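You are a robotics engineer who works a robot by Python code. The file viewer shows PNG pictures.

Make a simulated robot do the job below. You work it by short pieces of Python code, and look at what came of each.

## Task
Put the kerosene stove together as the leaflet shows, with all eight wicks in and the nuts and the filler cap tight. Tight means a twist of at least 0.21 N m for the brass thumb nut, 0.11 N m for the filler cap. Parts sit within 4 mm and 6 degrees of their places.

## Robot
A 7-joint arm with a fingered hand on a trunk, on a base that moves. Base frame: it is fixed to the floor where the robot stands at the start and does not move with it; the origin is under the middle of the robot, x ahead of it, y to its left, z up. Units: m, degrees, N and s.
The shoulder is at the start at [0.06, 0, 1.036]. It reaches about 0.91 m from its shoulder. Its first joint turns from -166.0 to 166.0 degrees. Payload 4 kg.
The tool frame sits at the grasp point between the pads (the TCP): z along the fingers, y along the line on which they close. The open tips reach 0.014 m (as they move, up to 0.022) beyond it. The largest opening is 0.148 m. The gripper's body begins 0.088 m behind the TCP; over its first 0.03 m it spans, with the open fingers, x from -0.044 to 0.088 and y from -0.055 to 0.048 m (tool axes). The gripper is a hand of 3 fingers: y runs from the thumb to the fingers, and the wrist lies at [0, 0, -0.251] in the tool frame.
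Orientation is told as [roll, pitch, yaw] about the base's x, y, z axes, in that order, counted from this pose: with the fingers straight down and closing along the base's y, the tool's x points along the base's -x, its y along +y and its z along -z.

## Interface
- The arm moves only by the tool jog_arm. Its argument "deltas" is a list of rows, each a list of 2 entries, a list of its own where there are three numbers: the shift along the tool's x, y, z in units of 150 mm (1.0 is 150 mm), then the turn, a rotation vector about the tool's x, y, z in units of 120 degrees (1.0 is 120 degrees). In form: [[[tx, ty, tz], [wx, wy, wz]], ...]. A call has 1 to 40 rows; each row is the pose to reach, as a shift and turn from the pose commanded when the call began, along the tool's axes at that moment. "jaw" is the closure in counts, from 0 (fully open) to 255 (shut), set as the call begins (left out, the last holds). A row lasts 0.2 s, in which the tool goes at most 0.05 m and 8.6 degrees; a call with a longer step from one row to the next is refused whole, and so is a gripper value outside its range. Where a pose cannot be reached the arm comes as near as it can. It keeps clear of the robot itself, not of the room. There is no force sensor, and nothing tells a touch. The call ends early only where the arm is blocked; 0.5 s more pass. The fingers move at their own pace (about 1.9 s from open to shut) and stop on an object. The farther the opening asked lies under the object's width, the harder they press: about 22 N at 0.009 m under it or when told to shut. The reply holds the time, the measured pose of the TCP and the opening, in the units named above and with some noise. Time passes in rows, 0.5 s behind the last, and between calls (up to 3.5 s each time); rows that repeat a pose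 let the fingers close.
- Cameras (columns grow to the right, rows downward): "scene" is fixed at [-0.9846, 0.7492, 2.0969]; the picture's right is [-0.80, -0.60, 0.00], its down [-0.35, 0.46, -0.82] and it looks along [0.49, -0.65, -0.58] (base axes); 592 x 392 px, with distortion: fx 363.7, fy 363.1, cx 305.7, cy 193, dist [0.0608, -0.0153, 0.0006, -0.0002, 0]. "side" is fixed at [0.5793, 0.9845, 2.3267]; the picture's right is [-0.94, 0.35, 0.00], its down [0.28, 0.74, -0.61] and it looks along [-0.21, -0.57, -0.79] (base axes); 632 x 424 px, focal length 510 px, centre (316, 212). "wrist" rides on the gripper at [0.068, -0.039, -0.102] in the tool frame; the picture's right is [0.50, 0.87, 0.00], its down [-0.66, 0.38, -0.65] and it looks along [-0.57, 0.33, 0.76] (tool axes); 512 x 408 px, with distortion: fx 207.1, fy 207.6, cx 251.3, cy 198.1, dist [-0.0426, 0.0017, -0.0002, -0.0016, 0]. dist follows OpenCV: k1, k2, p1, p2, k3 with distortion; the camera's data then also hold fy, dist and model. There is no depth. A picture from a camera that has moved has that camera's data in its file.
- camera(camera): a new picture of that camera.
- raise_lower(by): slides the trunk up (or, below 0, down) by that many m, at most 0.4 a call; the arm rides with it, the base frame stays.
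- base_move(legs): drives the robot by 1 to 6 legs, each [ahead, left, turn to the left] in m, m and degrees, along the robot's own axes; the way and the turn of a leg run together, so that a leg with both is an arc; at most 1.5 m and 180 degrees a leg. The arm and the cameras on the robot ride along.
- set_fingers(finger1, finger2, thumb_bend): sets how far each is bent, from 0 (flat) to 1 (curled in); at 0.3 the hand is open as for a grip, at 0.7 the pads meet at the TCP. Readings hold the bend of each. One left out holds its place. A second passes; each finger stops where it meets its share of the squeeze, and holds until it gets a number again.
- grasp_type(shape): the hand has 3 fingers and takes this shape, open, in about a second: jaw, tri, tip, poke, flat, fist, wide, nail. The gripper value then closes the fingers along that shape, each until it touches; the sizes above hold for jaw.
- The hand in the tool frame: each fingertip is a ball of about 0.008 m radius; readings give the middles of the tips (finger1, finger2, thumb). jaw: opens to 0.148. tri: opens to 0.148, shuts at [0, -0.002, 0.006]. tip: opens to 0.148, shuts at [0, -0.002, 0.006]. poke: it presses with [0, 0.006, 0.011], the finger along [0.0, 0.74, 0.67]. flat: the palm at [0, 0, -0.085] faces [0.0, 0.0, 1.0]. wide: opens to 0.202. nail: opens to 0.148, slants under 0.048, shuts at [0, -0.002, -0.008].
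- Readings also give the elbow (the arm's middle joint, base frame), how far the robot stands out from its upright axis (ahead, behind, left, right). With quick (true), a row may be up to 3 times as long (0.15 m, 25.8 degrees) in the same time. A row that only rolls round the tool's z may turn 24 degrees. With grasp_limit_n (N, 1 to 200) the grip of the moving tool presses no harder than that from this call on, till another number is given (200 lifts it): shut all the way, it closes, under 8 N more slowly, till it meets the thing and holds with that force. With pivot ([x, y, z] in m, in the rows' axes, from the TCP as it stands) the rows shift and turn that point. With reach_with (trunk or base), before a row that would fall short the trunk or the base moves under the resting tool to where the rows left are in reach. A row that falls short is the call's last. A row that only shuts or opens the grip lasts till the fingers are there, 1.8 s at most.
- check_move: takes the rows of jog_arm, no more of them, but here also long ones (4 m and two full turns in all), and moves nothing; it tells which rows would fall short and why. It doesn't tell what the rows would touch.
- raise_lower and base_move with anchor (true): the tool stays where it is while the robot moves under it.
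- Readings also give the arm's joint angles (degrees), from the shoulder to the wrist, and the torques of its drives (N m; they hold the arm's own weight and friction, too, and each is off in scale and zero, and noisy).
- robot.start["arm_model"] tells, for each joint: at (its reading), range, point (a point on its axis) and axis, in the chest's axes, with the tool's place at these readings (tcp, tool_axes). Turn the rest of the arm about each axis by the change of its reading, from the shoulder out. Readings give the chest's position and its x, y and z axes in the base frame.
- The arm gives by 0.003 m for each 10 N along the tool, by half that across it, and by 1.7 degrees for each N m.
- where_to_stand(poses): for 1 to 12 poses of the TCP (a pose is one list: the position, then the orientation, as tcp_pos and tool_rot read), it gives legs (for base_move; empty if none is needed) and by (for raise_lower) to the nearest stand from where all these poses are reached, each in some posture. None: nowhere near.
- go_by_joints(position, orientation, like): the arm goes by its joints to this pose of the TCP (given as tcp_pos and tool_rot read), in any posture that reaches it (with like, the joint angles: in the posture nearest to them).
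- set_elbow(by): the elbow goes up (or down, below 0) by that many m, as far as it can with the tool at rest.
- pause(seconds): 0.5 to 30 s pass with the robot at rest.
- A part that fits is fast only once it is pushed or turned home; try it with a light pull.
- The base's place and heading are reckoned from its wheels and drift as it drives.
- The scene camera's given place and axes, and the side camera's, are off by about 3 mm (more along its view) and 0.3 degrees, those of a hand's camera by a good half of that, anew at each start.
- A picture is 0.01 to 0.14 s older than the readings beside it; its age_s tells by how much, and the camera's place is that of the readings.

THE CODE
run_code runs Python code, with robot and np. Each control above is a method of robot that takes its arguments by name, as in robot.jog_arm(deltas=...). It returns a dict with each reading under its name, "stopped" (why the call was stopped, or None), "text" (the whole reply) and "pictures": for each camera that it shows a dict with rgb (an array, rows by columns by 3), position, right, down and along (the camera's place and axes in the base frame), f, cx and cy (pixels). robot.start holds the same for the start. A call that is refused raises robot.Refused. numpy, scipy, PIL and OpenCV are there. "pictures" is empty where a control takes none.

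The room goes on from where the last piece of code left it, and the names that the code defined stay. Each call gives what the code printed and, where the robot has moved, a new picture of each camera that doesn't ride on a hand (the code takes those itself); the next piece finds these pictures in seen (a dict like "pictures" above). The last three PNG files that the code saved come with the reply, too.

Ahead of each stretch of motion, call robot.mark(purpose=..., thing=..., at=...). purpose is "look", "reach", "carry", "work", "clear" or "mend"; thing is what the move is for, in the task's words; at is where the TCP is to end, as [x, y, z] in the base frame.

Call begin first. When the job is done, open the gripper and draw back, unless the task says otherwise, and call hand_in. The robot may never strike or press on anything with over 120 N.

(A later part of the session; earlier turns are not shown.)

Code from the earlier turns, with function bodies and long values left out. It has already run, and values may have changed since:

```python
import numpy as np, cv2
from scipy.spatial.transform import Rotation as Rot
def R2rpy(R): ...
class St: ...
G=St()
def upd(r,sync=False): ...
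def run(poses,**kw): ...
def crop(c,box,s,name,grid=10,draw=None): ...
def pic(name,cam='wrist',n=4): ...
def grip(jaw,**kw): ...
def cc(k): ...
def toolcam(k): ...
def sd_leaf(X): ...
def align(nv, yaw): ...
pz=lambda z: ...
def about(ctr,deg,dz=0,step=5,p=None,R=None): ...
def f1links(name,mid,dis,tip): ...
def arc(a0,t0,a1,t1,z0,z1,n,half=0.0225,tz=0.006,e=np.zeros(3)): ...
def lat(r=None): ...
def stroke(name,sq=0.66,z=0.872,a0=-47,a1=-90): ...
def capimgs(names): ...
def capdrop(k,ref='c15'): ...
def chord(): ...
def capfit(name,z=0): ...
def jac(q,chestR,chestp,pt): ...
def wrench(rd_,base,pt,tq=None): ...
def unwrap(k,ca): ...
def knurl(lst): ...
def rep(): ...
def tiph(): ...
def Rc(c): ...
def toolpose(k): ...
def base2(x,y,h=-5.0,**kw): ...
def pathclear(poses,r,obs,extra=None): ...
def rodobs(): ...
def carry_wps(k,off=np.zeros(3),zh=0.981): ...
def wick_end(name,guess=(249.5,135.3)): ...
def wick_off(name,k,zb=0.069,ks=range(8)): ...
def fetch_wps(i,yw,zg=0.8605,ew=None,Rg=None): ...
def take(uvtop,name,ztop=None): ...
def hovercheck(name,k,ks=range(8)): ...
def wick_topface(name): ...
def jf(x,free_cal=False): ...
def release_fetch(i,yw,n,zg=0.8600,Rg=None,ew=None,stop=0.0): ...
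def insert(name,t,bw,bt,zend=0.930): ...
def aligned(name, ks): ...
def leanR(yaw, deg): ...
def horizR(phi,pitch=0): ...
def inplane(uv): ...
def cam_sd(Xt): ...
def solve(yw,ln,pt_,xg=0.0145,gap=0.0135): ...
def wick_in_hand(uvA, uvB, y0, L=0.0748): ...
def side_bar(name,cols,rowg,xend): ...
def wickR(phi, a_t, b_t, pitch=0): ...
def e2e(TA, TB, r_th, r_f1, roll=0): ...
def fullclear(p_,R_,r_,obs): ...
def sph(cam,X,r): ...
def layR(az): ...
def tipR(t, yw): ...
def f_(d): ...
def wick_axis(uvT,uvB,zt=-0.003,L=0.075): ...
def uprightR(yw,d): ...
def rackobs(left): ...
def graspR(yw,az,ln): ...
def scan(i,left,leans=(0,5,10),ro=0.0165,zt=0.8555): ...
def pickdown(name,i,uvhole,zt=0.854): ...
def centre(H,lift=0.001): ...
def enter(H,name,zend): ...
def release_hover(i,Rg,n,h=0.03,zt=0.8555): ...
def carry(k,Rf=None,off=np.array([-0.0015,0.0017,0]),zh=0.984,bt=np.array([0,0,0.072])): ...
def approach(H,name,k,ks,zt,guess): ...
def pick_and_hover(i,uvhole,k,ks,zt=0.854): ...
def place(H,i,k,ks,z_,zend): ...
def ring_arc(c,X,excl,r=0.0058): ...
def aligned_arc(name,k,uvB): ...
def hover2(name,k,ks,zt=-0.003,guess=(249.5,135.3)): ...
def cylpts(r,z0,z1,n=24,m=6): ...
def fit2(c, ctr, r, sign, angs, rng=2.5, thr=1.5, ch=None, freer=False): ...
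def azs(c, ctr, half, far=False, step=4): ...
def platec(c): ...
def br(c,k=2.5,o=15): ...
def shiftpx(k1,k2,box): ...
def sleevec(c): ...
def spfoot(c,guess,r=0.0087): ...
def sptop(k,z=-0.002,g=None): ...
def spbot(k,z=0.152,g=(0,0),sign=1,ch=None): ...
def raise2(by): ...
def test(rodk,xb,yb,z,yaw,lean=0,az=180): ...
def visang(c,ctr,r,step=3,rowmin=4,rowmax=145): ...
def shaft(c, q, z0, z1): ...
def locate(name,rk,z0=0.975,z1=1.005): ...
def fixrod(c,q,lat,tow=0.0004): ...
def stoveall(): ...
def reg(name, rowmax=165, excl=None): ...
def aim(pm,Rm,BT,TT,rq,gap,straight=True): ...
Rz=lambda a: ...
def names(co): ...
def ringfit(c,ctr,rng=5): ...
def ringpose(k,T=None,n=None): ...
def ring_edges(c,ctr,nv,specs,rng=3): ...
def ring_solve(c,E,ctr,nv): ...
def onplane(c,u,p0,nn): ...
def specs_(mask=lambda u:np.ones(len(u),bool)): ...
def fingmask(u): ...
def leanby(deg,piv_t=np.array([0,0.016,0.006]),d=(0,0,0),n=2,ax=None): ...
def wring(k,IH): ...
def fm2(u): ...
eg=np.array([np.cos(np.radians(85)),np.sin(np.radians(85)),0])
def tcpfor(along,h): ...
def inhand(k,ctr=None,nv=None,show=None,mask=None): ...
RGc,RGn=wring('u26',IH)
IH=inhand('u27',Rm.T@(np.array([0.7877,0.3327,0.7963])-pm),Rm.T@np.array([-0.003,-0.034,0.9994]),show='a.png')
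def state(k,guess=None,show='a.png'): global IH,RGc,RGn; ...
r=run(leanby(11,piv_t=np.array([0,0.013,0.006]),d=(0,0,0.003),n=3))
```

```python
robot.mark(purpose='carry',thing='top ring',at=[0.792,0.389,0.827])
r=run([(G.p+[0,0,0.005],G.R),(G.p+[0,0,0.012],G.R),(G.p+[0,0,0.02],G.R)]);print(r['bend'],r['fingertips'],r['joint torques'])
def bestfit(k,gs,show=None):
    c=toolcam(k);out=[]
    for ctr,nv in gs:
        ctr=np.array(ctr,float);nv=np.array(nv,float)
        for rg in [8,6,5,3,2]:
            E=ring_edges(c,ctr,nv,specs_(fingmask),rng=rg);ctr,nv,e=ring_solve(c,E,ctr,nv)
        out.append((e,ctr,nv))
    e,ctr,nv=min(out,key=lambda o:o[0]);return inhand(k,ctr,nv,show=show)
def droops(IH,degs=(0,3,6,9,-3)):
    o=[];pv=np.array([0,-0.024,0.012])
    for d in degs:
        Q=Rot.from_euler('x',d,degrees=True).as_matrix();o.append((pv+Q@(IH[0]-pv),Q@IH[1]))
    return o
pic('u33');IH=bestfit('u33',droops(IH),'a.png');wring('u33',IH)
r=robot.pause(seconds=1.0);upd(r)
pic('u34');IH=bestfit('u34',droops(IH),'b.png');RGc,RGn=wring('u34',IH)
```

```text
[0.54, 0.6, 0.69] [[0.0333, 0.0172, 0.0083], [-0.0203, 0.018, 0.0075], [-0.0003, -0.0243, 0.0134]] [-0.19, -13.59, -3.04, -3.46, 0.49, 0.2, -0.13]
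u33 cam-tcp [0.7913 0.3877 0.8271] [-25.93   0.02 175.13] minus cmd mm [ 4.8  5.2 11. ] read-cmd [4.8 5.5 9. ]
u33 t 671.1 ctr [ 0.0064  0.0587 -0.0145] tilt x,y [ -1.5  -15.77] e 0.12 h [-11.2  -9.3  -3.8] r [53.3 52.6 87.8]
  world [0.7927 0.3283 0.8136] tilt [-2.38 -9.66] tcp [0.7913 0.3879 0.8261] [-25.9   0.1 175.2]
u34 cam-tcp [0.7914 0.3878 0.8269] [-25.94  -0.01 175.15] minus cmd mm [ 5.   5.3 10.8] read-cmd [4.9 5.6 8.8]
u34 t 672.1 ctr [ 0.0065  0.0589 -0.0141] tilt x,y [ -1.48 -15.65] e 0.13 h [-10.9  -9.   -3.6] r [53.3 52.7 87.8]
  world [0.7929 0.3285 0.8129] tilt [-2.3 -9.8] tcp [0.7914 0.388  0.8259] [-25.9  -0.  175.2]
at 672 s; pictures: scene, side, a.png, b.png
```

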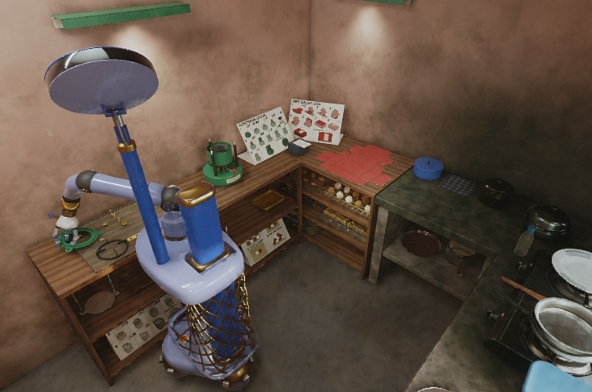

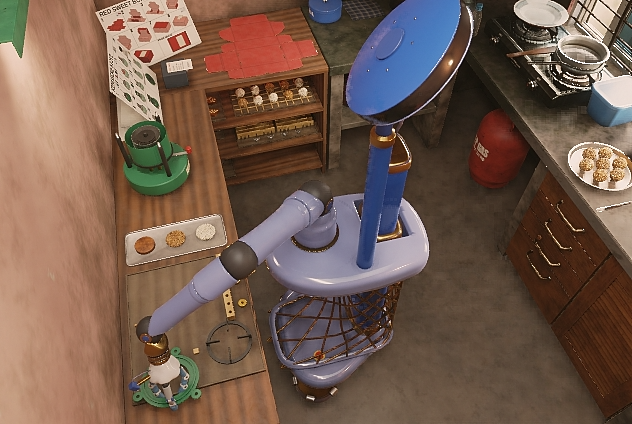

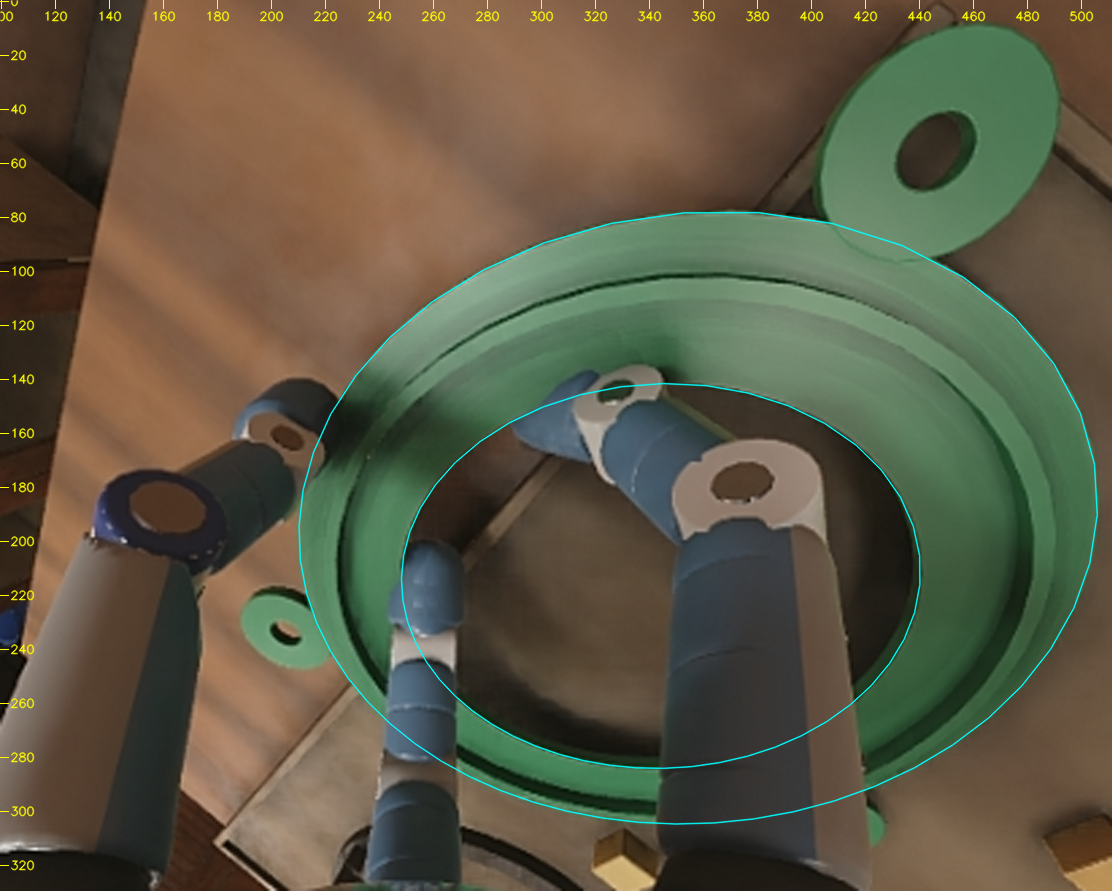

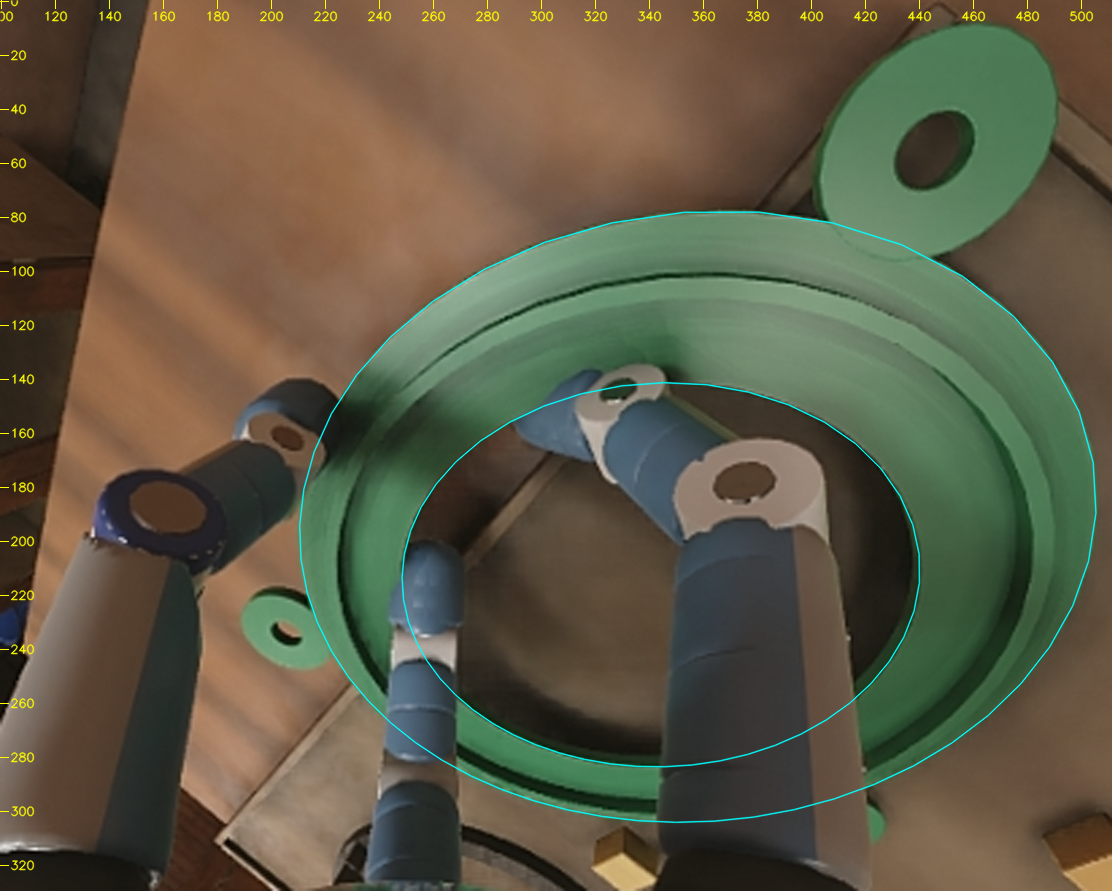

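```python
n=0
for k,c in G.pics.items():
    rd=c.get('read',{})
    if 'fingertips' in rd and c['f']<250 and rd['clock']<260:
        t=np.array(rd['fingertips'])
        print(k,rd['clock'],rd['shape'],'w',rd['width'],'b',rd['bend'],'r',(np.linalg.norm(t[:,:2],axis=1)*1e3).round(1),'z',(t[:,2]*1e3).round(1),np.round(rd['tcp_pos'],3));n+=1
        if n>60:break
c=cc('u34');E_=onplane(c,[(446,55),(205,232)],RGc,RGn);print(E_,np.linalg.norm(E_-RGc,axis=1))
eR=3*RGc-E_.sum(0);print('ear R',eR,'tip',RGc+(eR-RGc)*0.112/0.0976)
s=pic('s34','side');crop(s,(120,340,220,424),10,'a.png',grid=10)
```

```text
p1 18.0 jaw w 0.1481 b [0.3, 0.3, 0.3] r [82.2 82.6 82.4] z [5.9 5.8 5.8] [ 0.55  -0.04   0.991]
p2 19.7 jaw w 0.1481 b [0.3, 0.3, 0.3] r [82.2 82.6 82.4] z [5.9 5.8 5.8] [0.519 0.105 0.925]
p3 21.7 jaw w 0.0447 b [0.59, 0.6, 0.56] r [27.8 27.1 33.4] z [6.7 6.3 5.8] [0.516 0.105 0.848]
k1 24.4 jaw w 0.0164 b [0.66, 0.67, 0.65] r [15.2 15.1 15. ] z [6.6 6.2 5.4] [0.517 0.105 0.811]
k2 28.9 jaw w 0.0171 b [0.66, 0.67, 0.65] r [15.1 13.5 15. ] z [6.4 5.  5.4] [ 0.554 -0.53   0.96 ]
k3 29.7 jaw w 0.0171 b [0.66, 0.67, 0.65] r [15.1 13.5 15. ] z [6.4 5.  5.4] [ 0.552 -0.531  0.93 ]
k4 31.4 jaw w 0.0169 b [0.66, 0.67, 0.65] r [16.3 13.5 15. ] z [4.5 5.  5.4] [ 0.55  -0.531  0.897]
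k5 32.1 jaw w 0.0182 b [0.66, 0.67, 0.65] r [16.3 13.5 13.8] z [4.5 5.  4.5] [ 0.552 -0.531  0.895]
k6 32.8 jaw w 0.0182 b [0.66, 0.67, 0.65] r [16.  13.5 13.9] z [4.4 5.  3.9] [ 0.552 -0.531  0.893]
k7 33.9 jaw w 0.0175 b [0.66, 0.67, 0.65] r [15.4 13.5 15.3] z [6.5 5.  5.4] [ 0.552 -0.531  0.896]
k8 35.9 jaw w 0.0835 b [0.48, 0.47, 0.48] r [49.4 49.5 50.1] z [4.8 6.8 5.6] [ 0.552 -0.531  0.954]
c1 39.8 jaw w 0.0836 b [0.48, 0.47, 0.48] r [49.4 49.5 50.1] z [4.8 6.8 5.6] [0.624 0.164 0.934]
c2 44.5 fingers w 0.1376 b [0.41, 0.41, 0.0] r [ 61.5  61.4 110.7] z [ 10.4  10.1 -14.2] [0.588 0.137 0.911]
c2b 44.5 fingers w 0.1376 b [0.41, 0.41, 0.0] r [ 61.5  61.4 110.7] z [ 10.4  10.1 -14.2] [0.588 0.137 0.911]
c3 45.4 fingers w 0.1208 b [0.53, 0.54, 0.0] r [ 37.6  37.2 110.7] z [  9.    9.2 -14.2] [0.588 0.137 0.894]
c4 47.0 fingers w 0.1166 b [0.57, 0.57, 0.0] r [ 32.7  30.9 110.7] z [  5.6   5.9 -14.2] [0.587 0.136 0.807]
c5 48.8 fingers w 0.1116 b [0.59, 0.61, 0.0] r [ 25.2  22.4 110.7] z [ 11.5  10.8 -14.2] [0.59  0.137 0.808]
c6 50.8 fingers w 0.1092 b [0.59, 0.61, 0.0] r [ 23.2  20.9 110.7] z [ 12.8  11.3 -14.2] [0.588 0.136 0.914]
c7 57.6 fingers w 0.1093 b [0.59, 0.61, 0.0] r [ 22.9  20.9 110.7] z [ 13.5  11.3 -14.2] [ 0.727 -0.643  1.083]
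c8 59.2 fingers w 0.1093 b [0.59, 0.61, 0.0] r [ 22.9  20.9 110.7] z [ 13.5  11.3 -14.2] [ 0.737 -0.636  0.919]
c9 60.8 fingers w 0.1092 b [0.59, 0.61, 0.0] r [ 22.8  20.9 110.7] z [ 13.   11.3 -14.2] [ 0.736 -0.635  0.878]
c10 61.6 fingers w 0.1086 b [0.59, 0.61, 0.0] r [ 22.1  21.2 110.7] z [ 13.9  10.4 -14.2] [ 0.735 -0.634  0.877]
c11 62.5 fingers w 0.1059 b [0.6, 0.61, 0.0] r [ 22.2  21.7 110.7] z [ 13.2  11.3 -14.2] [ 0.734 -0.635  0.877]
c12 63.7 fingers w 0.1195 b [0.53, 0.57, 0.0] r [ 37.5  32.3 110.7] z [ 10.2   6.6 -14.2] [ 0.735 -0.637  0.876]
c13 65.6 fingers w 0.1245 b [0.53, 0.57, 0.0] r [ 39.4  32.3 110.7] z [  5.8   6.6 -14.2] [ 0.741 -0.642  0.874]
c14 66.8 fingers w 0.1111 b [0.6, 0.62, 0.0] r [ 25.5  22.  110.7] z [  7.8   8.1 -14.2] [ 0.741 -0.64   0.875]
c15 68.4 fingers w 0.1097 b [0.61, 0.62, 0.0] r [ 23.1  22.3 110.7] z [ 10.    7.6 -14.2] [ 0.732 -0.645  0.873]
c16 73.7 fingers w 0.108 b [0.61, 0.61, 0.0] r [ 22.   22.9 110.7] z [  9.1   8.6 -14.2] [ 0.732 -0.645  0.873]
c17 79.3 fingers w 0.1063 b [0.62, 0.61, 0.0] r [ 21.3  22.4 110.7] z [  8.1   9.3 -14.2] [ 0.731 -0.645  0.874]
c18 84.8 fingers w 0.106 b [0.62, 0.61, 0.0] r [ 20.2  22.8 110.7] z [  8.7   8.5 -14.2] [ 0.732 -0.647  0.873]
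c19 90.0 fingers w 0.1072 b [0.62, 0.6, 0.0] r [ 21.5  23.7 110.7] z [  8.   10.2 -14.2] [ 0.731 -0.645  0.872]
c20 95.3 fingers w 0.1072 b [0.62, 0.61, 0.0] r [ 21.5  23.  110.7] z [  8.8   9.3 -14.2] [ 0.731 -0.646  0.872]
c21 100.7 fingers w 0.1073 b [0.62, 0.61, 0.0] r [ 22.3  22.2 110.7] z [  7.6   8.  -14.2] [ 0.731 -0.645  0.87 ]
c22 106.1 fingers w 0.1072 b [0.62, 0.61, 0.0] r [ 22.   22.4 110.7] z [  9.2   9.1 -14.2] [ 0.731 -0.645  0.871]
c23 111.4 fingers w 0.1089 b [0.61, 0.62, 0.0] r [ 22.1  22.2 110.7] z [  9.3   8.9 -14.2] [ 0.733 -0.645  0.871]
c24 117.2 fingers w 0.1071 b [0.62, 0.62, 0.0] r [ 21.7  22.5 110.7] z [  7.1   8.3 -14.2] [ 0.732 -0.646  0.87 ]
c25 122.6 fingers w 0.1084 b [0.61, 0.62, 0.0] r [ 22.3  21.7 110.7] z [  9.6   7.8 -14.2] [ 0.732 -0.644  0.87 ]
c26 127.8 fingers w 0.1075 b [0.61, 0.62, 0.0] r [ 22.6  20.6 110.7] z [  8.2   8.4 -14.2] [ 0.732 -0.646  0.87 ]
c27 133.1 fingers w 0.1073 b [0.62, 0.62, 0.0] r [ 23.   22.4 110.7] z [  7.5   8.9 -14.2] [ 0.732 -0.646  0.871]
c28 138.6 fingers w 0.1093 b [0.61, 0.62, 0.0] r [ 22.6  21.2 110.7] z [  8.7   7.7 -14.2] [ 0.733 -0.645  0.869]
c29 144.0 fingers w 0.1094 b [0.6, 0.62, 0.0] r [ 24.2  21.  110.7] z [  9.    7.4 -14.2] [ 0.733 -0.645  0.869]
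c30 149.7 fingers w 0.1069 b [0.62, 0.61, 0.0] r [ 22.3  20.9 110.7] z [  8.2   9.1 -14.2] [ 0.733 -0.645  0.869]
c31 155.1 fingers w 0.1092 b [0.6, 0.62, 0.0] r [ 23.4  20.8 110.7] z [  8.2   7.5 -14.2] [ 0.733 -0.645  0.867]
c32 160.5 fingers w 0.1068 b [0.62, 0.62, 0.0] r [ 23.4  21.2 110.7] z [  8.5   8.4 -14.2] [ 0.732 -0.646  0.869]
c33 165.9 fingers w 0.1088 b [0.61, 0.62, 0.0] r [ 23.6  21.2 110.7] z [  9.3   7.8 -14.2] [ 0.733 -0.645  0.87 ]
c34 171.3 fingers w 0.1086 b [0.61, 0.62, 0.0] r [ 23.5  21.3 110.7] z [  9.    8.5 -14.2] [ 0.732 -0.646  0.869]
c35 176.5 fingers w 0.1031 b [0.63, 0.62, 0.0] r [ 20.   22.  110.7] z [  8.3   8.  -14.2] [ 0.733 -0.646  0.87 ]
d0 180.7 fingers w 0.1107 b [0.6, 0.62, 0.0] r [ 24.2  21.2 110.7] z [  9.1   8.9 -14.2] [ 0.742 -0.641  0.872]
d1 181.9 fingers w 0.1063 b [0.62, 0.61, 0.0] r [ 21.6  23.  110.7] z [  9.1   9.7 -14.2] [ 0.739 -0.643  0.873]
d2 183.4 fingers w 0.102 b [0.64, 0.61, 0.0] r [ 19.5  21.4 110.7] z [  7.9   9.5 -14.2] [ 0.733 -0.646  0.871]
d3 189.0 fingers w 0.1041 b [0.65, 0.61, 0.0] r [ 19.7  24.  110.7] z [  5.4   7.2 -14.2] [ 0.736 -0.645  0.871]
d4 191.3 fingers w 0.0997 b [0.67, 0.62, 0.0] r [ 16.5  24.  110.7] z [  2.2   5.7 -14.2] [ 0.731 -0.646  0.87 ]
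d5 197.7 wide w 0.014 b [0.71, 0.71, 0.74] r [11.3 11.7  2.1] z [0.5 1.  1.9] [ 0.744 -0.645  0.872]
d6 199.0 fingers w 0.0358 b [0.57, 0.57, 0.6] r [32.2 31.9 27.2] z [6.8 6.7 5.7] [ 0.741 -0.641  0.872]
d7 201.2 fingers w 0.015 b [0.59, 0.6, 0.7] r [24.  22.8  7.9] z [10.5 11.4  6. ] [ 0.738 -0.641  0.87 ]
d8 203.4 fingers w 0.0136 b [0.59, 0.62, 0.71] r [25.  19.9  6.9] z [11.2  9.6  4.7] [ 0.736 -0.643  0.87 ]
d9 204.8 fingers w 0.013 b [0.59, 0.62, 0.71] r [23.8 19.9  5.6] z [11.2  9.6  4.9] [ 0.73  -0.643  0.87 ]
d10 206.7 fingers w 0.0514 b [0.62, 0.6, 0.45] r [26.  23.8 54.2] z [3.1 8.2 6. ] [ 0.728 -0.64   0.87 ]
d11 210.0 fingers w 0.0592 b [0.58, 0.58, 0.45] r [30.7 30.1 54.2] z [6.2 6.  6. ] [ 0.736 -0.64   0.866]
d12 213.9 fingers w 0.0551 b [0.6, 0.64, 0.45] r [23.  16.5 54.2] z [11.9  9.9  6. ] [ 0.727 -0.646  0.867]
d13 216.7 fingers w 0.06 b [0.57, 0.57, 0.45] r [31.  32.3 54.2] z [6.4 5.9 6. ] [ 0.734 -0.643  0.871]
[[0.8883 0.348  0.8202]
 [0.7293 0.4013 0.823 ]] [0.0976 0.0972]
ear R [0.7612 0.2361 0.7956] tip [0.7565 0.2225 0.793 ]
at 672 s; pictures: a.png
```

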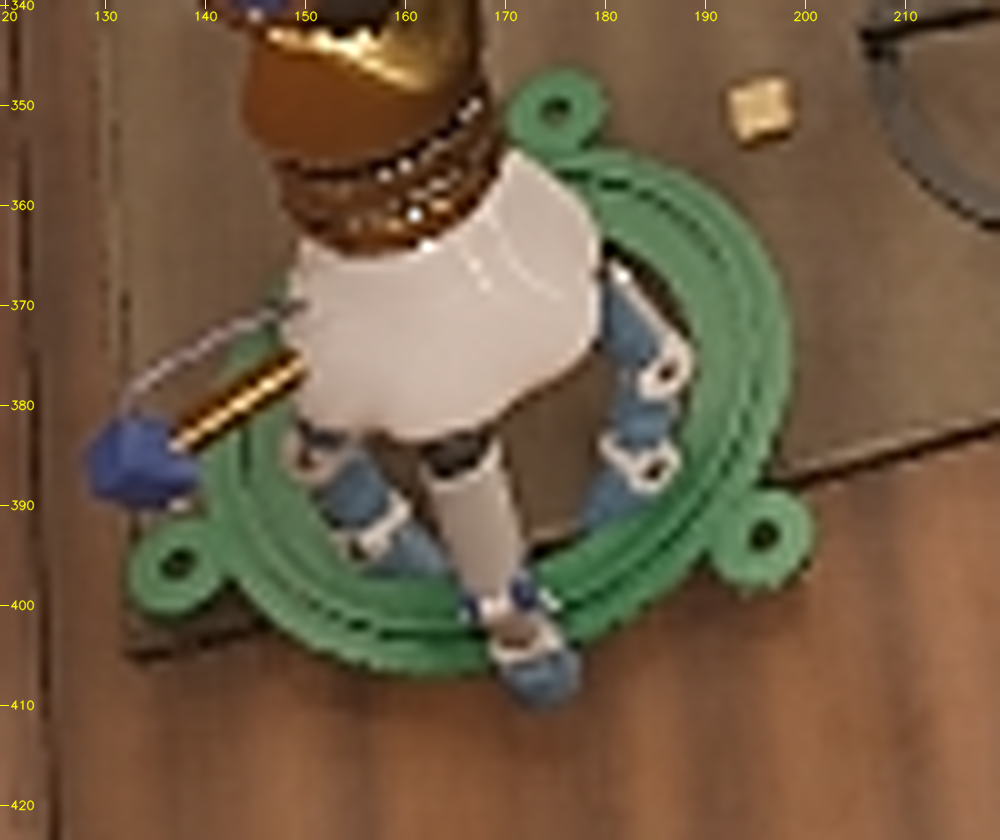

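```python
robot.mark(purpose='carry',thing='top ring',at=[0.792,0.387,0.842])
r=run(leanby(1.5,piv_t=np.array([0,0.013,0.006]),d=(0,0,0.016),n=3));print(r['bend'],r['fingertips'],r['joint torques'])
def earsz(k):
    pm,Rm=toolpose(k);c=pm+Rm@IH[0];n=Rm@IH[1];e=np.array([np.cos(np.radians(250)),np.sin(np.radians(250)),0]);e-=n*(e@n);e/=np.linalg.norm(e);print('  far ear bottom z',(c+0.112*e-0.004*n)[2].round(4))
pic('u35');IH=bestfit('u35',droops(IH),'a.png');RGc,RGn=wring('u35',IH);earsz('u35')
```

```text
[0.55, 0.6, 0.69] [[0.0285, 0.0191, 0.0079], [-0.0243, 0.0137, 0.0042], [0.0002, -0.0255, 0.0136]] [0.23, -13.22, -3.08, -3.74, 0.49, 0.22, -0.04]
u35 cam-tcp [0.7921 0.3882 0.8411] [-27.55   0.03 175.07] minus cmd mm [5.7 5.9 8.8] read-cmd [5.4 6.7 9.4]
u35 t 673.1 ctr [ 0.001   0.0595 -0.0099] tilt x,y [ -1.28 -11.87] e 0.13 h [-9.6 -3.7 -5.3] r [51.1 54.  88. ]
  world [0.7881 0.3313 0.8227] tilt [ -2.6  -15.16] tcp [0.792  0.3885 0.8414] [-27.5   0.  175.1]
  far ear bottom z 0.7893
at 673 s; pictures: scene, side, a.png
```

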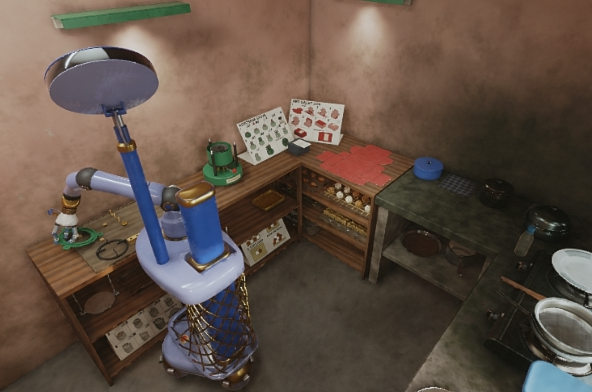

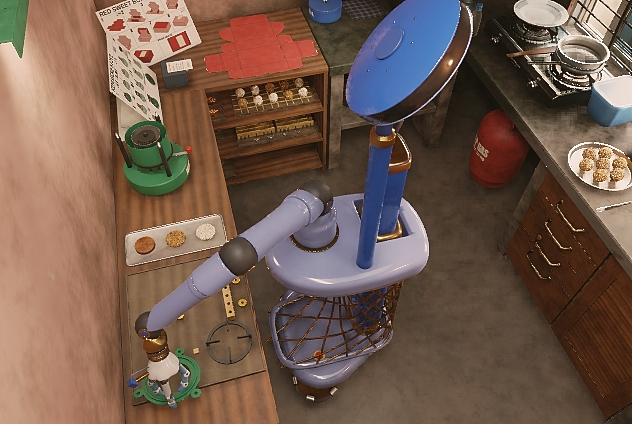

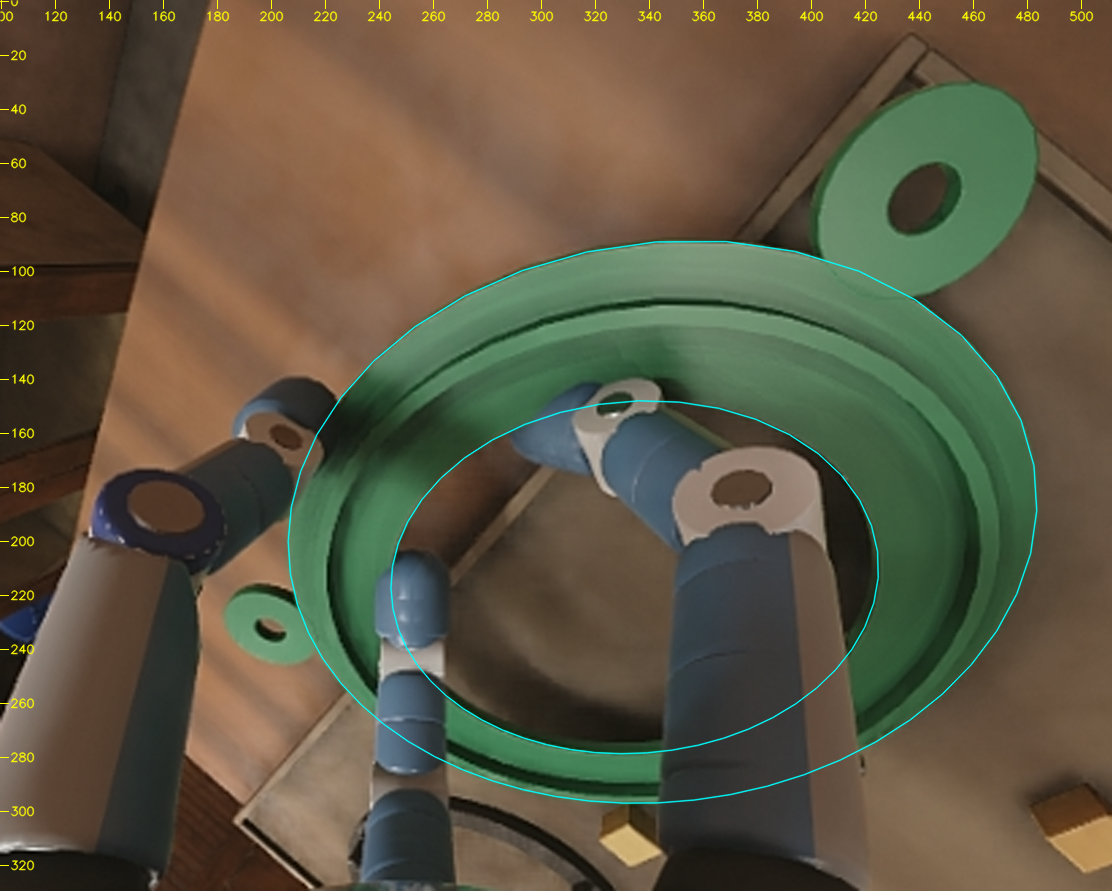

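```python
pm,Rm=toolpose('u35');off=pm-G.p
axx=np.array([eg[1],-eg[0],0])
e=np.array([np.cos(np.radians(250)),np.sin(np.radians(250)),0]);e-=RGn*(e@RGn);e/=np.linalg.norm(e)
FE=RGc+0.112*e-0.004*RGn-off
ps=[]
for s in [0.15,0.45,0.8,1.0]:
    Q=Rot.from_rotvec(axx*np.radians(-10.5*s)).as_matrix();ps.append((FE+Q@(G.p-FE)+[0,0,-0.0085*s],Q@G.R))
print(ps[-1][0]+off,R2rpy(ps[-1][1]),ps[-1][0]+off+ps[-1][1]@[0,0.015,0.006])
robot.mark(purpose='mend',thing='top ring',at=(ps[-1][0]+off).round(3).tolist())
r=run(ps);print(r['bend'],r['fingertips'],r['joint torques'])
state('u36',([0.788,0.3325,0.797],[-0.003,-0.03,0.9994]))
```

```text
[0.7926 0.3953 0.8029] [-16.3342  -0.517  175.4063] [0.7915 0.3827 0.7929]
[0.56, 0.6, 0.68] [[0.028, 0.0178, 0.007], [-0.0244, 0.0126, 0.0062], [-0.0001, -0.0282, 0.0138]] [-0.63, -13.44, -2.85, -3.34, 0.44, 0.05, -0.08]
u36 cam-tcp [0.7909 0.396  0.8037] [-16.91  -0.15 174.92] minus cmd mm [ 3.8  7.  10. ] read-cmd [6.  5.8 9.4]
u36 t 674.3 ctr [-0.003   0.0569 -0.0115] tilt x,y [  0.37 -13.98] e 0.13 h [-8.2 -6.5 -3.8] r [52.6 51.9 88.8]
  world [0.7839 0.3381 0.7981] tilt [ 0.26 -2.66] tcp [0.792  0.3954 0.8035] [-16.8  -0.1 175. ]
  tips z [0.7916 0.794  0.7984]
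at 674 s; pictures: scene, side, a.png
```

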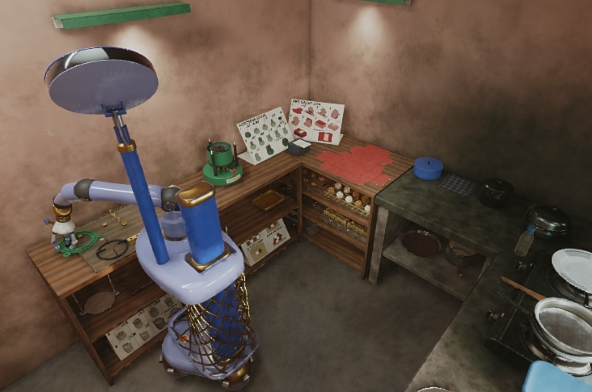

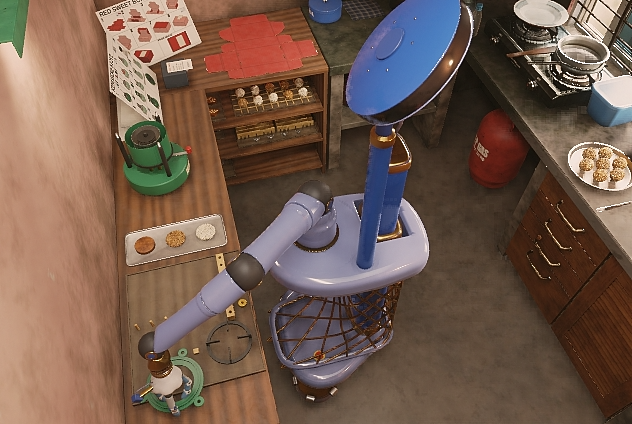

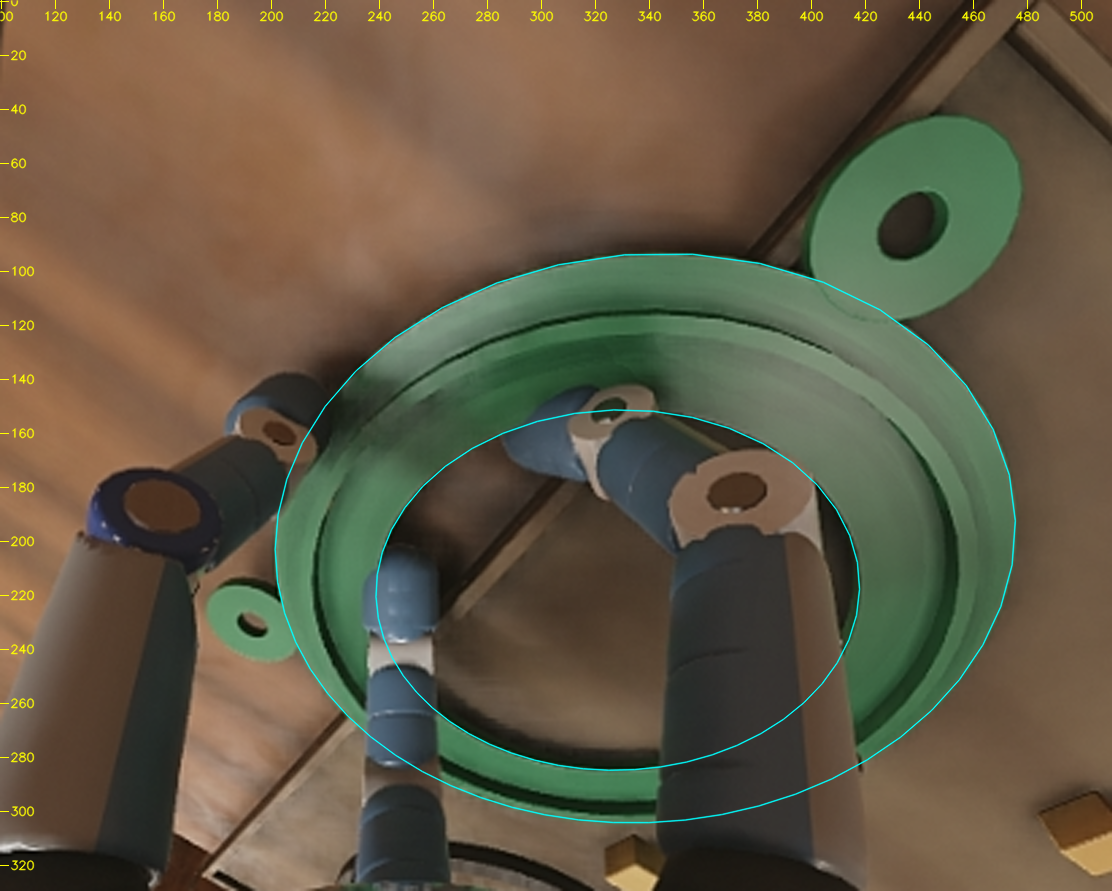

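```python
r=robot.set_fingers(finger1=0.655,finger2=0.655,thumb_bend=0.54);upd(r);print(r['bend'],r['fingertips'],r['joint torques'])
r=run(leanby(16,piv_t=np.array([0,0.008,0.006]),d=(-0.0015,0.001,-0.0025),n=3));print(r['bend'],r['fingertips'],r['joint torques'])
state('u37',([0.784,0.345,0.797],[-0.003,-0.036,0.9994]))
pm,Rm=toolpose('u37');print(pm+np.array(r['fingertips'])@Rm.T)
```

```text
[0.66, 0.63, 0.54] [[0.0144, 0.0067, 0.0063], [-0.0165, 0.0106, 0.0077], [0.0001, -0.0513, 0.01]] [-0.82, -13.2, -2.62, -3.68, 0.53, 0.1, -0.11]
[0.68, 0.63, 0.54] [[0.0106, 0.0041, 0.006], [-0.0168, 0.0106, 0.0072], [-0.0004, -0.0503, 0.0101]] [0.15, -12.4, -2.42, -3.66, 0.48, 0.34, -0.07]
u37 cam-tcp [0.7913 0.394  0.8025] [-32.47   0.34 174.83] minus cmd mm [6.  6.4 9.9] read-cmd [ 5.6  6.4 11.1]
u37 t 676.7 ctr [-0.0025  0.0458 -0.0222] tilt x,y [  0.23 -28.86] e 0.11 h [-3.3 -7.7 20.5] r [51.9 47.4 99.3]
  world [0.784  0.3438 0.7973] tilt [-0.35 -2.17] tcp [0.7911 0.394  0.8031] [-32.4   0.4 174.8]
  tips z [0.7959 0.7912 0.8215]
[[0.8017 0.3928 0.7959]
 [0.774  0.3904 0.7912]
 [0.795  0.4417 0.8215]]
at 677 s; pictures: scene, side, a.png
```

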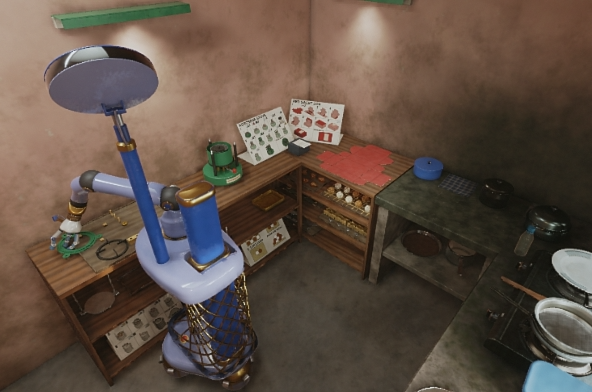

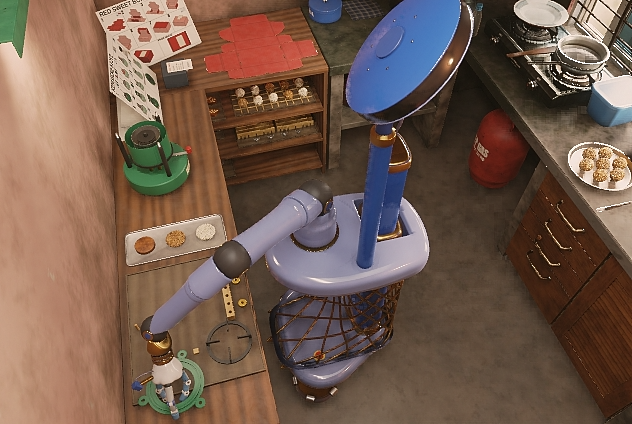

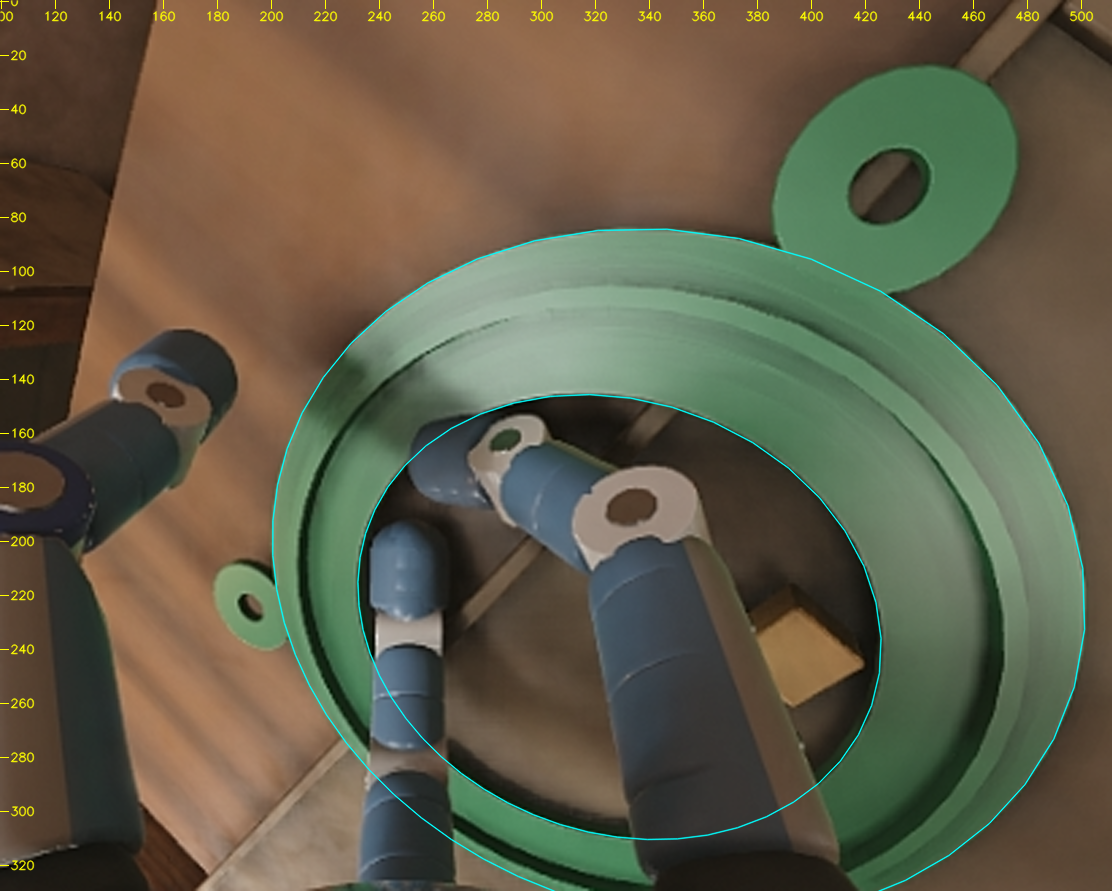

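```python
def Aof():
    a=np.array([0,0,0.006])-IH[0];h=a@IH[1];v=a-h*IH[1];print('  A r,h',round(np.linalg.norm(v)*1e3,1),round(h*1e3,1),'lam',round(np.degrees(np.arcsin(-IH[1][1])),1),'x off',round(IH[0][0]*1e3,1))
Aof()
robot.mark(purpose='reach',thing='top ring',at=[0.789,0.400,0.801])
r=run(leanby(-3.7,piv_t=np.array([0,0,0.006]),d=0.0055*eg+[-0.0025,0,-0.0027],n=3),jaw=194,grasp_limit_n=15);print(r['shape'],r['bend'],r['fingertips'],r['joint torques'])
state('u38');Aof()
```

```text
A r,h 53.9 -1.3 lam 30.2 x off -2.5
wide [0.62, 0.62, 0.55] [[0.0212, 0.0121, 0.0045], [-0.0213, 0.0126, 0.0043], [-0.0001, -0.0345, 0.0049]] [0.25, -12.63, -2.27, -3.58, 0.54, 0.1, -0.06]
u38 cam-tcp [0.7882 0.399  0.7998] [-29.25   0.01 174.83] minus cmd mm [4.9 5.6 9.7] read-cmd [6.5 6.1 7.8]
u38 t 677.8 ctr [-0.0005  0.0495 -0.0236] tilt x,y [ -0.04 -26.03] e 0.12 h [-8.1 -8.1 12.8] r [50.9 50.  87.8]
  world [0.7836 0.3448 0.7952] tilt [-0.25 -2.23] tcp [0.7891 0.3992 0.7988] [-29.3   0.  174.8]
  tips z [0.789  0.7889 0.8114]
  A r,h 57.5 -3.9 lam 27.0 x off -0.5
at 678 s; pictures: scene, side, a.png
```

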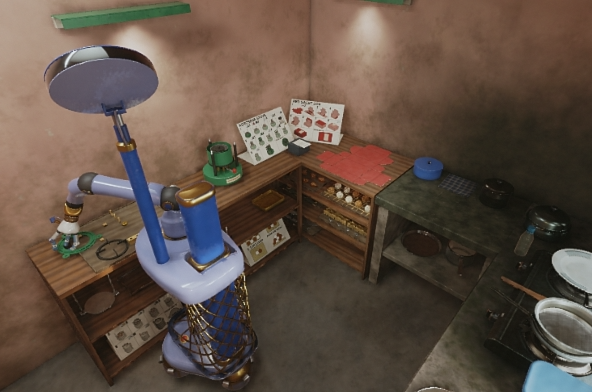

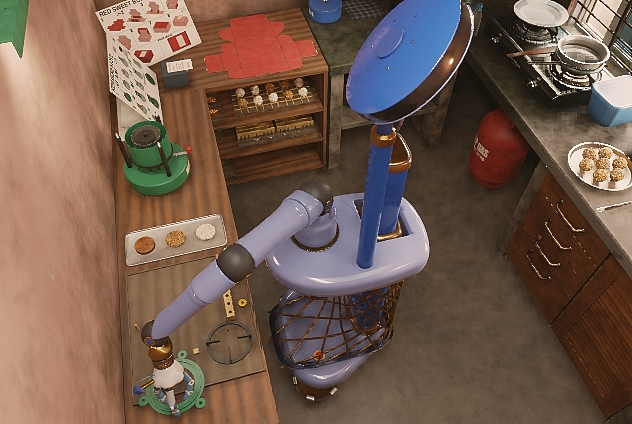

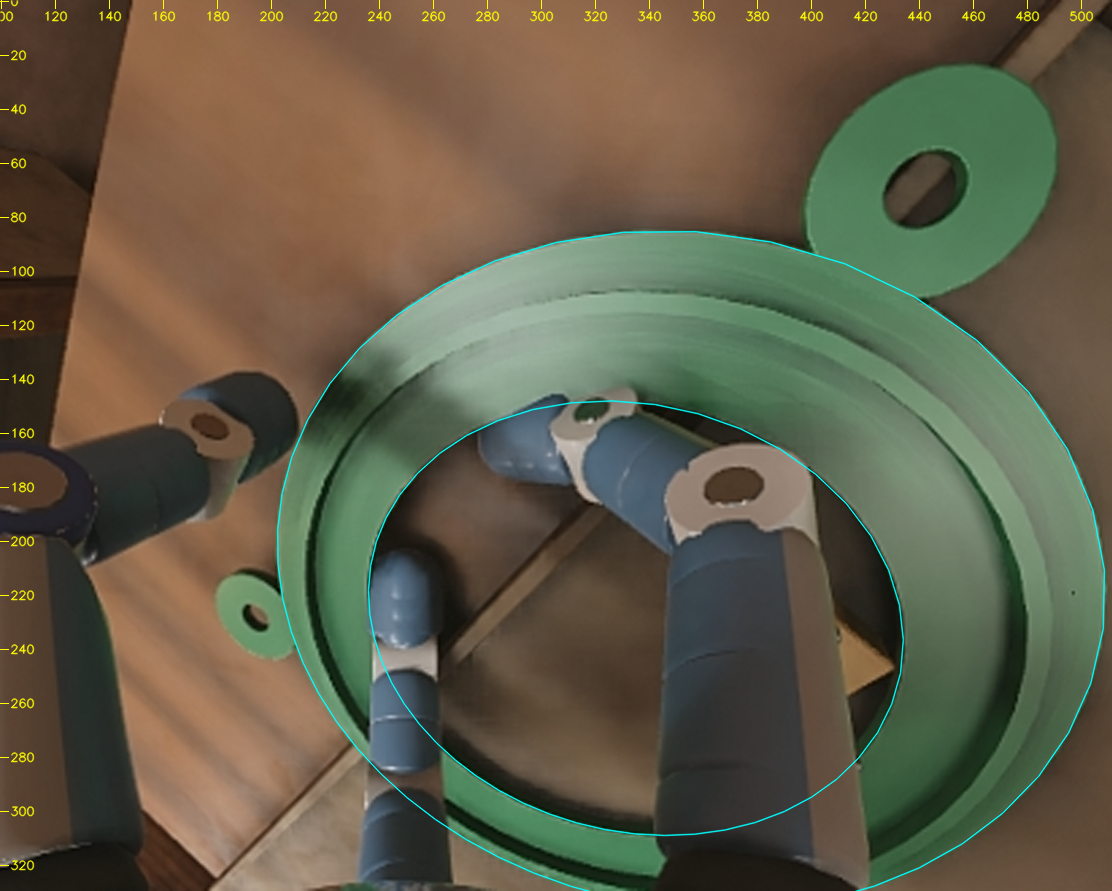

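```python
r=run(leanby(-5,piv_t=np.array([0,0.012,0.005]),d=0.002*eg,n=2));print(r['bend'],r['fingertips'],r['joint torques'])
r=grip(240,grasp_limit_n=15);print(r['joint torques'])
pic('u39');pm,Rm=toolpose('u39');IH=bestfit('u39',droops((Rm.T@(RGc-[0,0.002,0]-pm),Rm.T@RGn),(0,-3,-6,-9,-12)),'a.png');RGc,RGn=wring('u39',IH);Aof()
```

```text
[0.58, 0.58, 0.57] [[0.0262, 0.0157, 0.0054], [-0.0266, 0.0156, 0.0042], [-0.0003, -0.0319, 0.006]] [-1.04, -11.9, -2.4, -2.78, 0.26, -0.12, -0.1]
w 0.0252 [0.71, 0.71, 0.62] [[0.0066, 0.0086, 0.0009], [-0.0072, 0.0071, 0.0003], [-0.0006, -0.0212, 0.0052]]
[0.41, -12.59, -2.96, -2.54, 0.14, -0.02, -0.08]
u39 cam-tcp [0.7885 0.4026 0.7999] [-24.52   0.04 174.8 ] minus cmd mm [ 4.9  6.4 10.5] read-cmd [ 5.5  5.7 10.7]
u39 t 680.0 ctr [-0.0002  0.0546 -0.0225] tilt x,y [ -0.04 -23.84] e 0.12 h [-2.1 -0.9  6.4] r [52.  53.1 80.4]
  world [0.7832 0.3435 0.7978] tilt [-0.05  0.13] tcp [0.7888 0.4022 0.8   ] [-24.5   0.  174.8]
  A r,h 61.5 -3.2 lam 24.6 x off -0.2
at 680 s; pictures: scene, side, a.png
```

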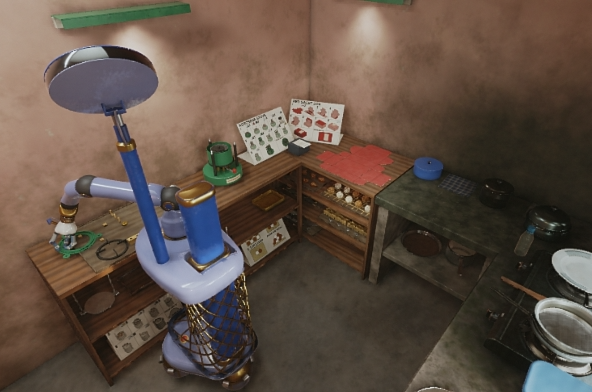

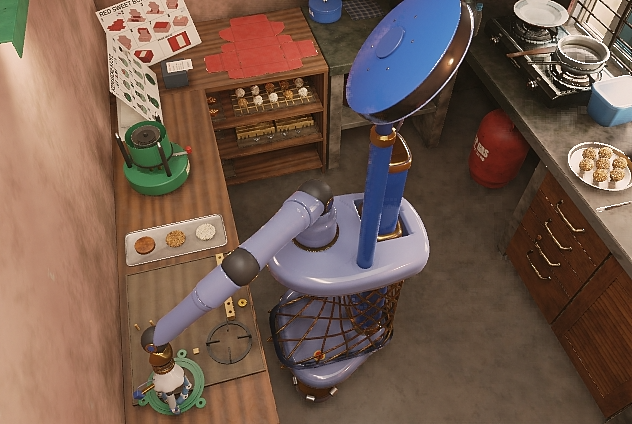

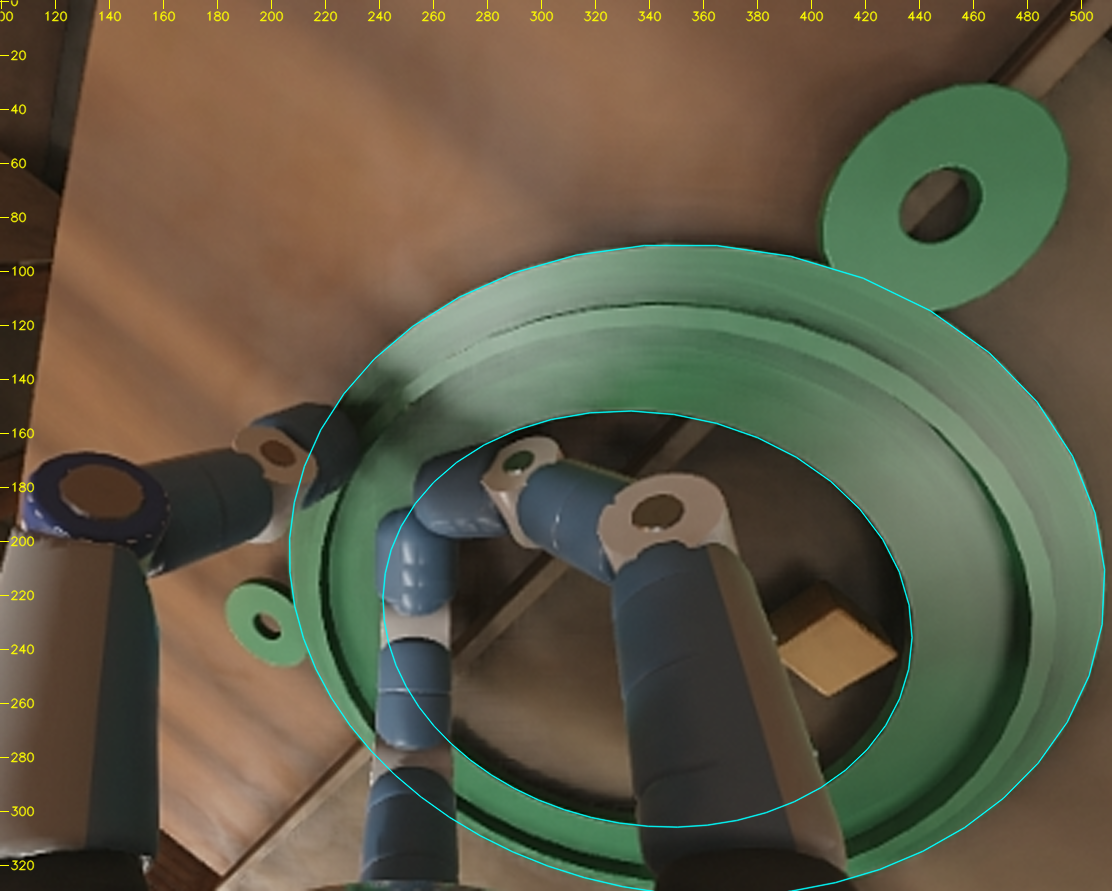

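```python
robot.mark(purpose='mend',thing='top ring',at=[0.789,0.401,0.797])
r=robot.set_fingers(finger1=0.68,finger2=0.68,thumb_bend=0.55);upd(r);print(r['bend'],r['fingertips'],r['joint torques'])
state('u40',([0.7835,0.345,0.797],[-0.003,-0.036,0.9994]));Aof()
```

```text
[0.7, 0.7, 0.55] [[0.0089, 0.0077, 0.0029], [-0.0089, 0.0071, 0.0019], [0.0007, -0.0361, 0.006]] [-0.96, -13.24, -2.41, -3.15, 0.61, 0.19, -0.09]
u40 cam-tcp [0.7901 0.4021 0.7996] [-24.17   0.37 174.76] minus cmd mm [ 6.5  5.9 10.2] read-cmd [ 7.3  6.2 10.8]
u40 t 681.2 ctr [-0.0023  0.0523 -0.0207] tilt x,y [  0.29 -21.31] e 0.11 h [-5.3 -4.2  8.1] r [51.5 50.8 92.1]
  world [0.7831 0.3465 0.7974] tilt [-0.25 -2.24] tcp [0.7905 0.4023 0.7999] [-24.1   0.3 174.8]
  tips z [0.7941 0.7952 0.8091]
  A r,h 58.6 -5.3 lam 21.8 x off -2.3
at 681 s; pictures: scene, side, a.png
```

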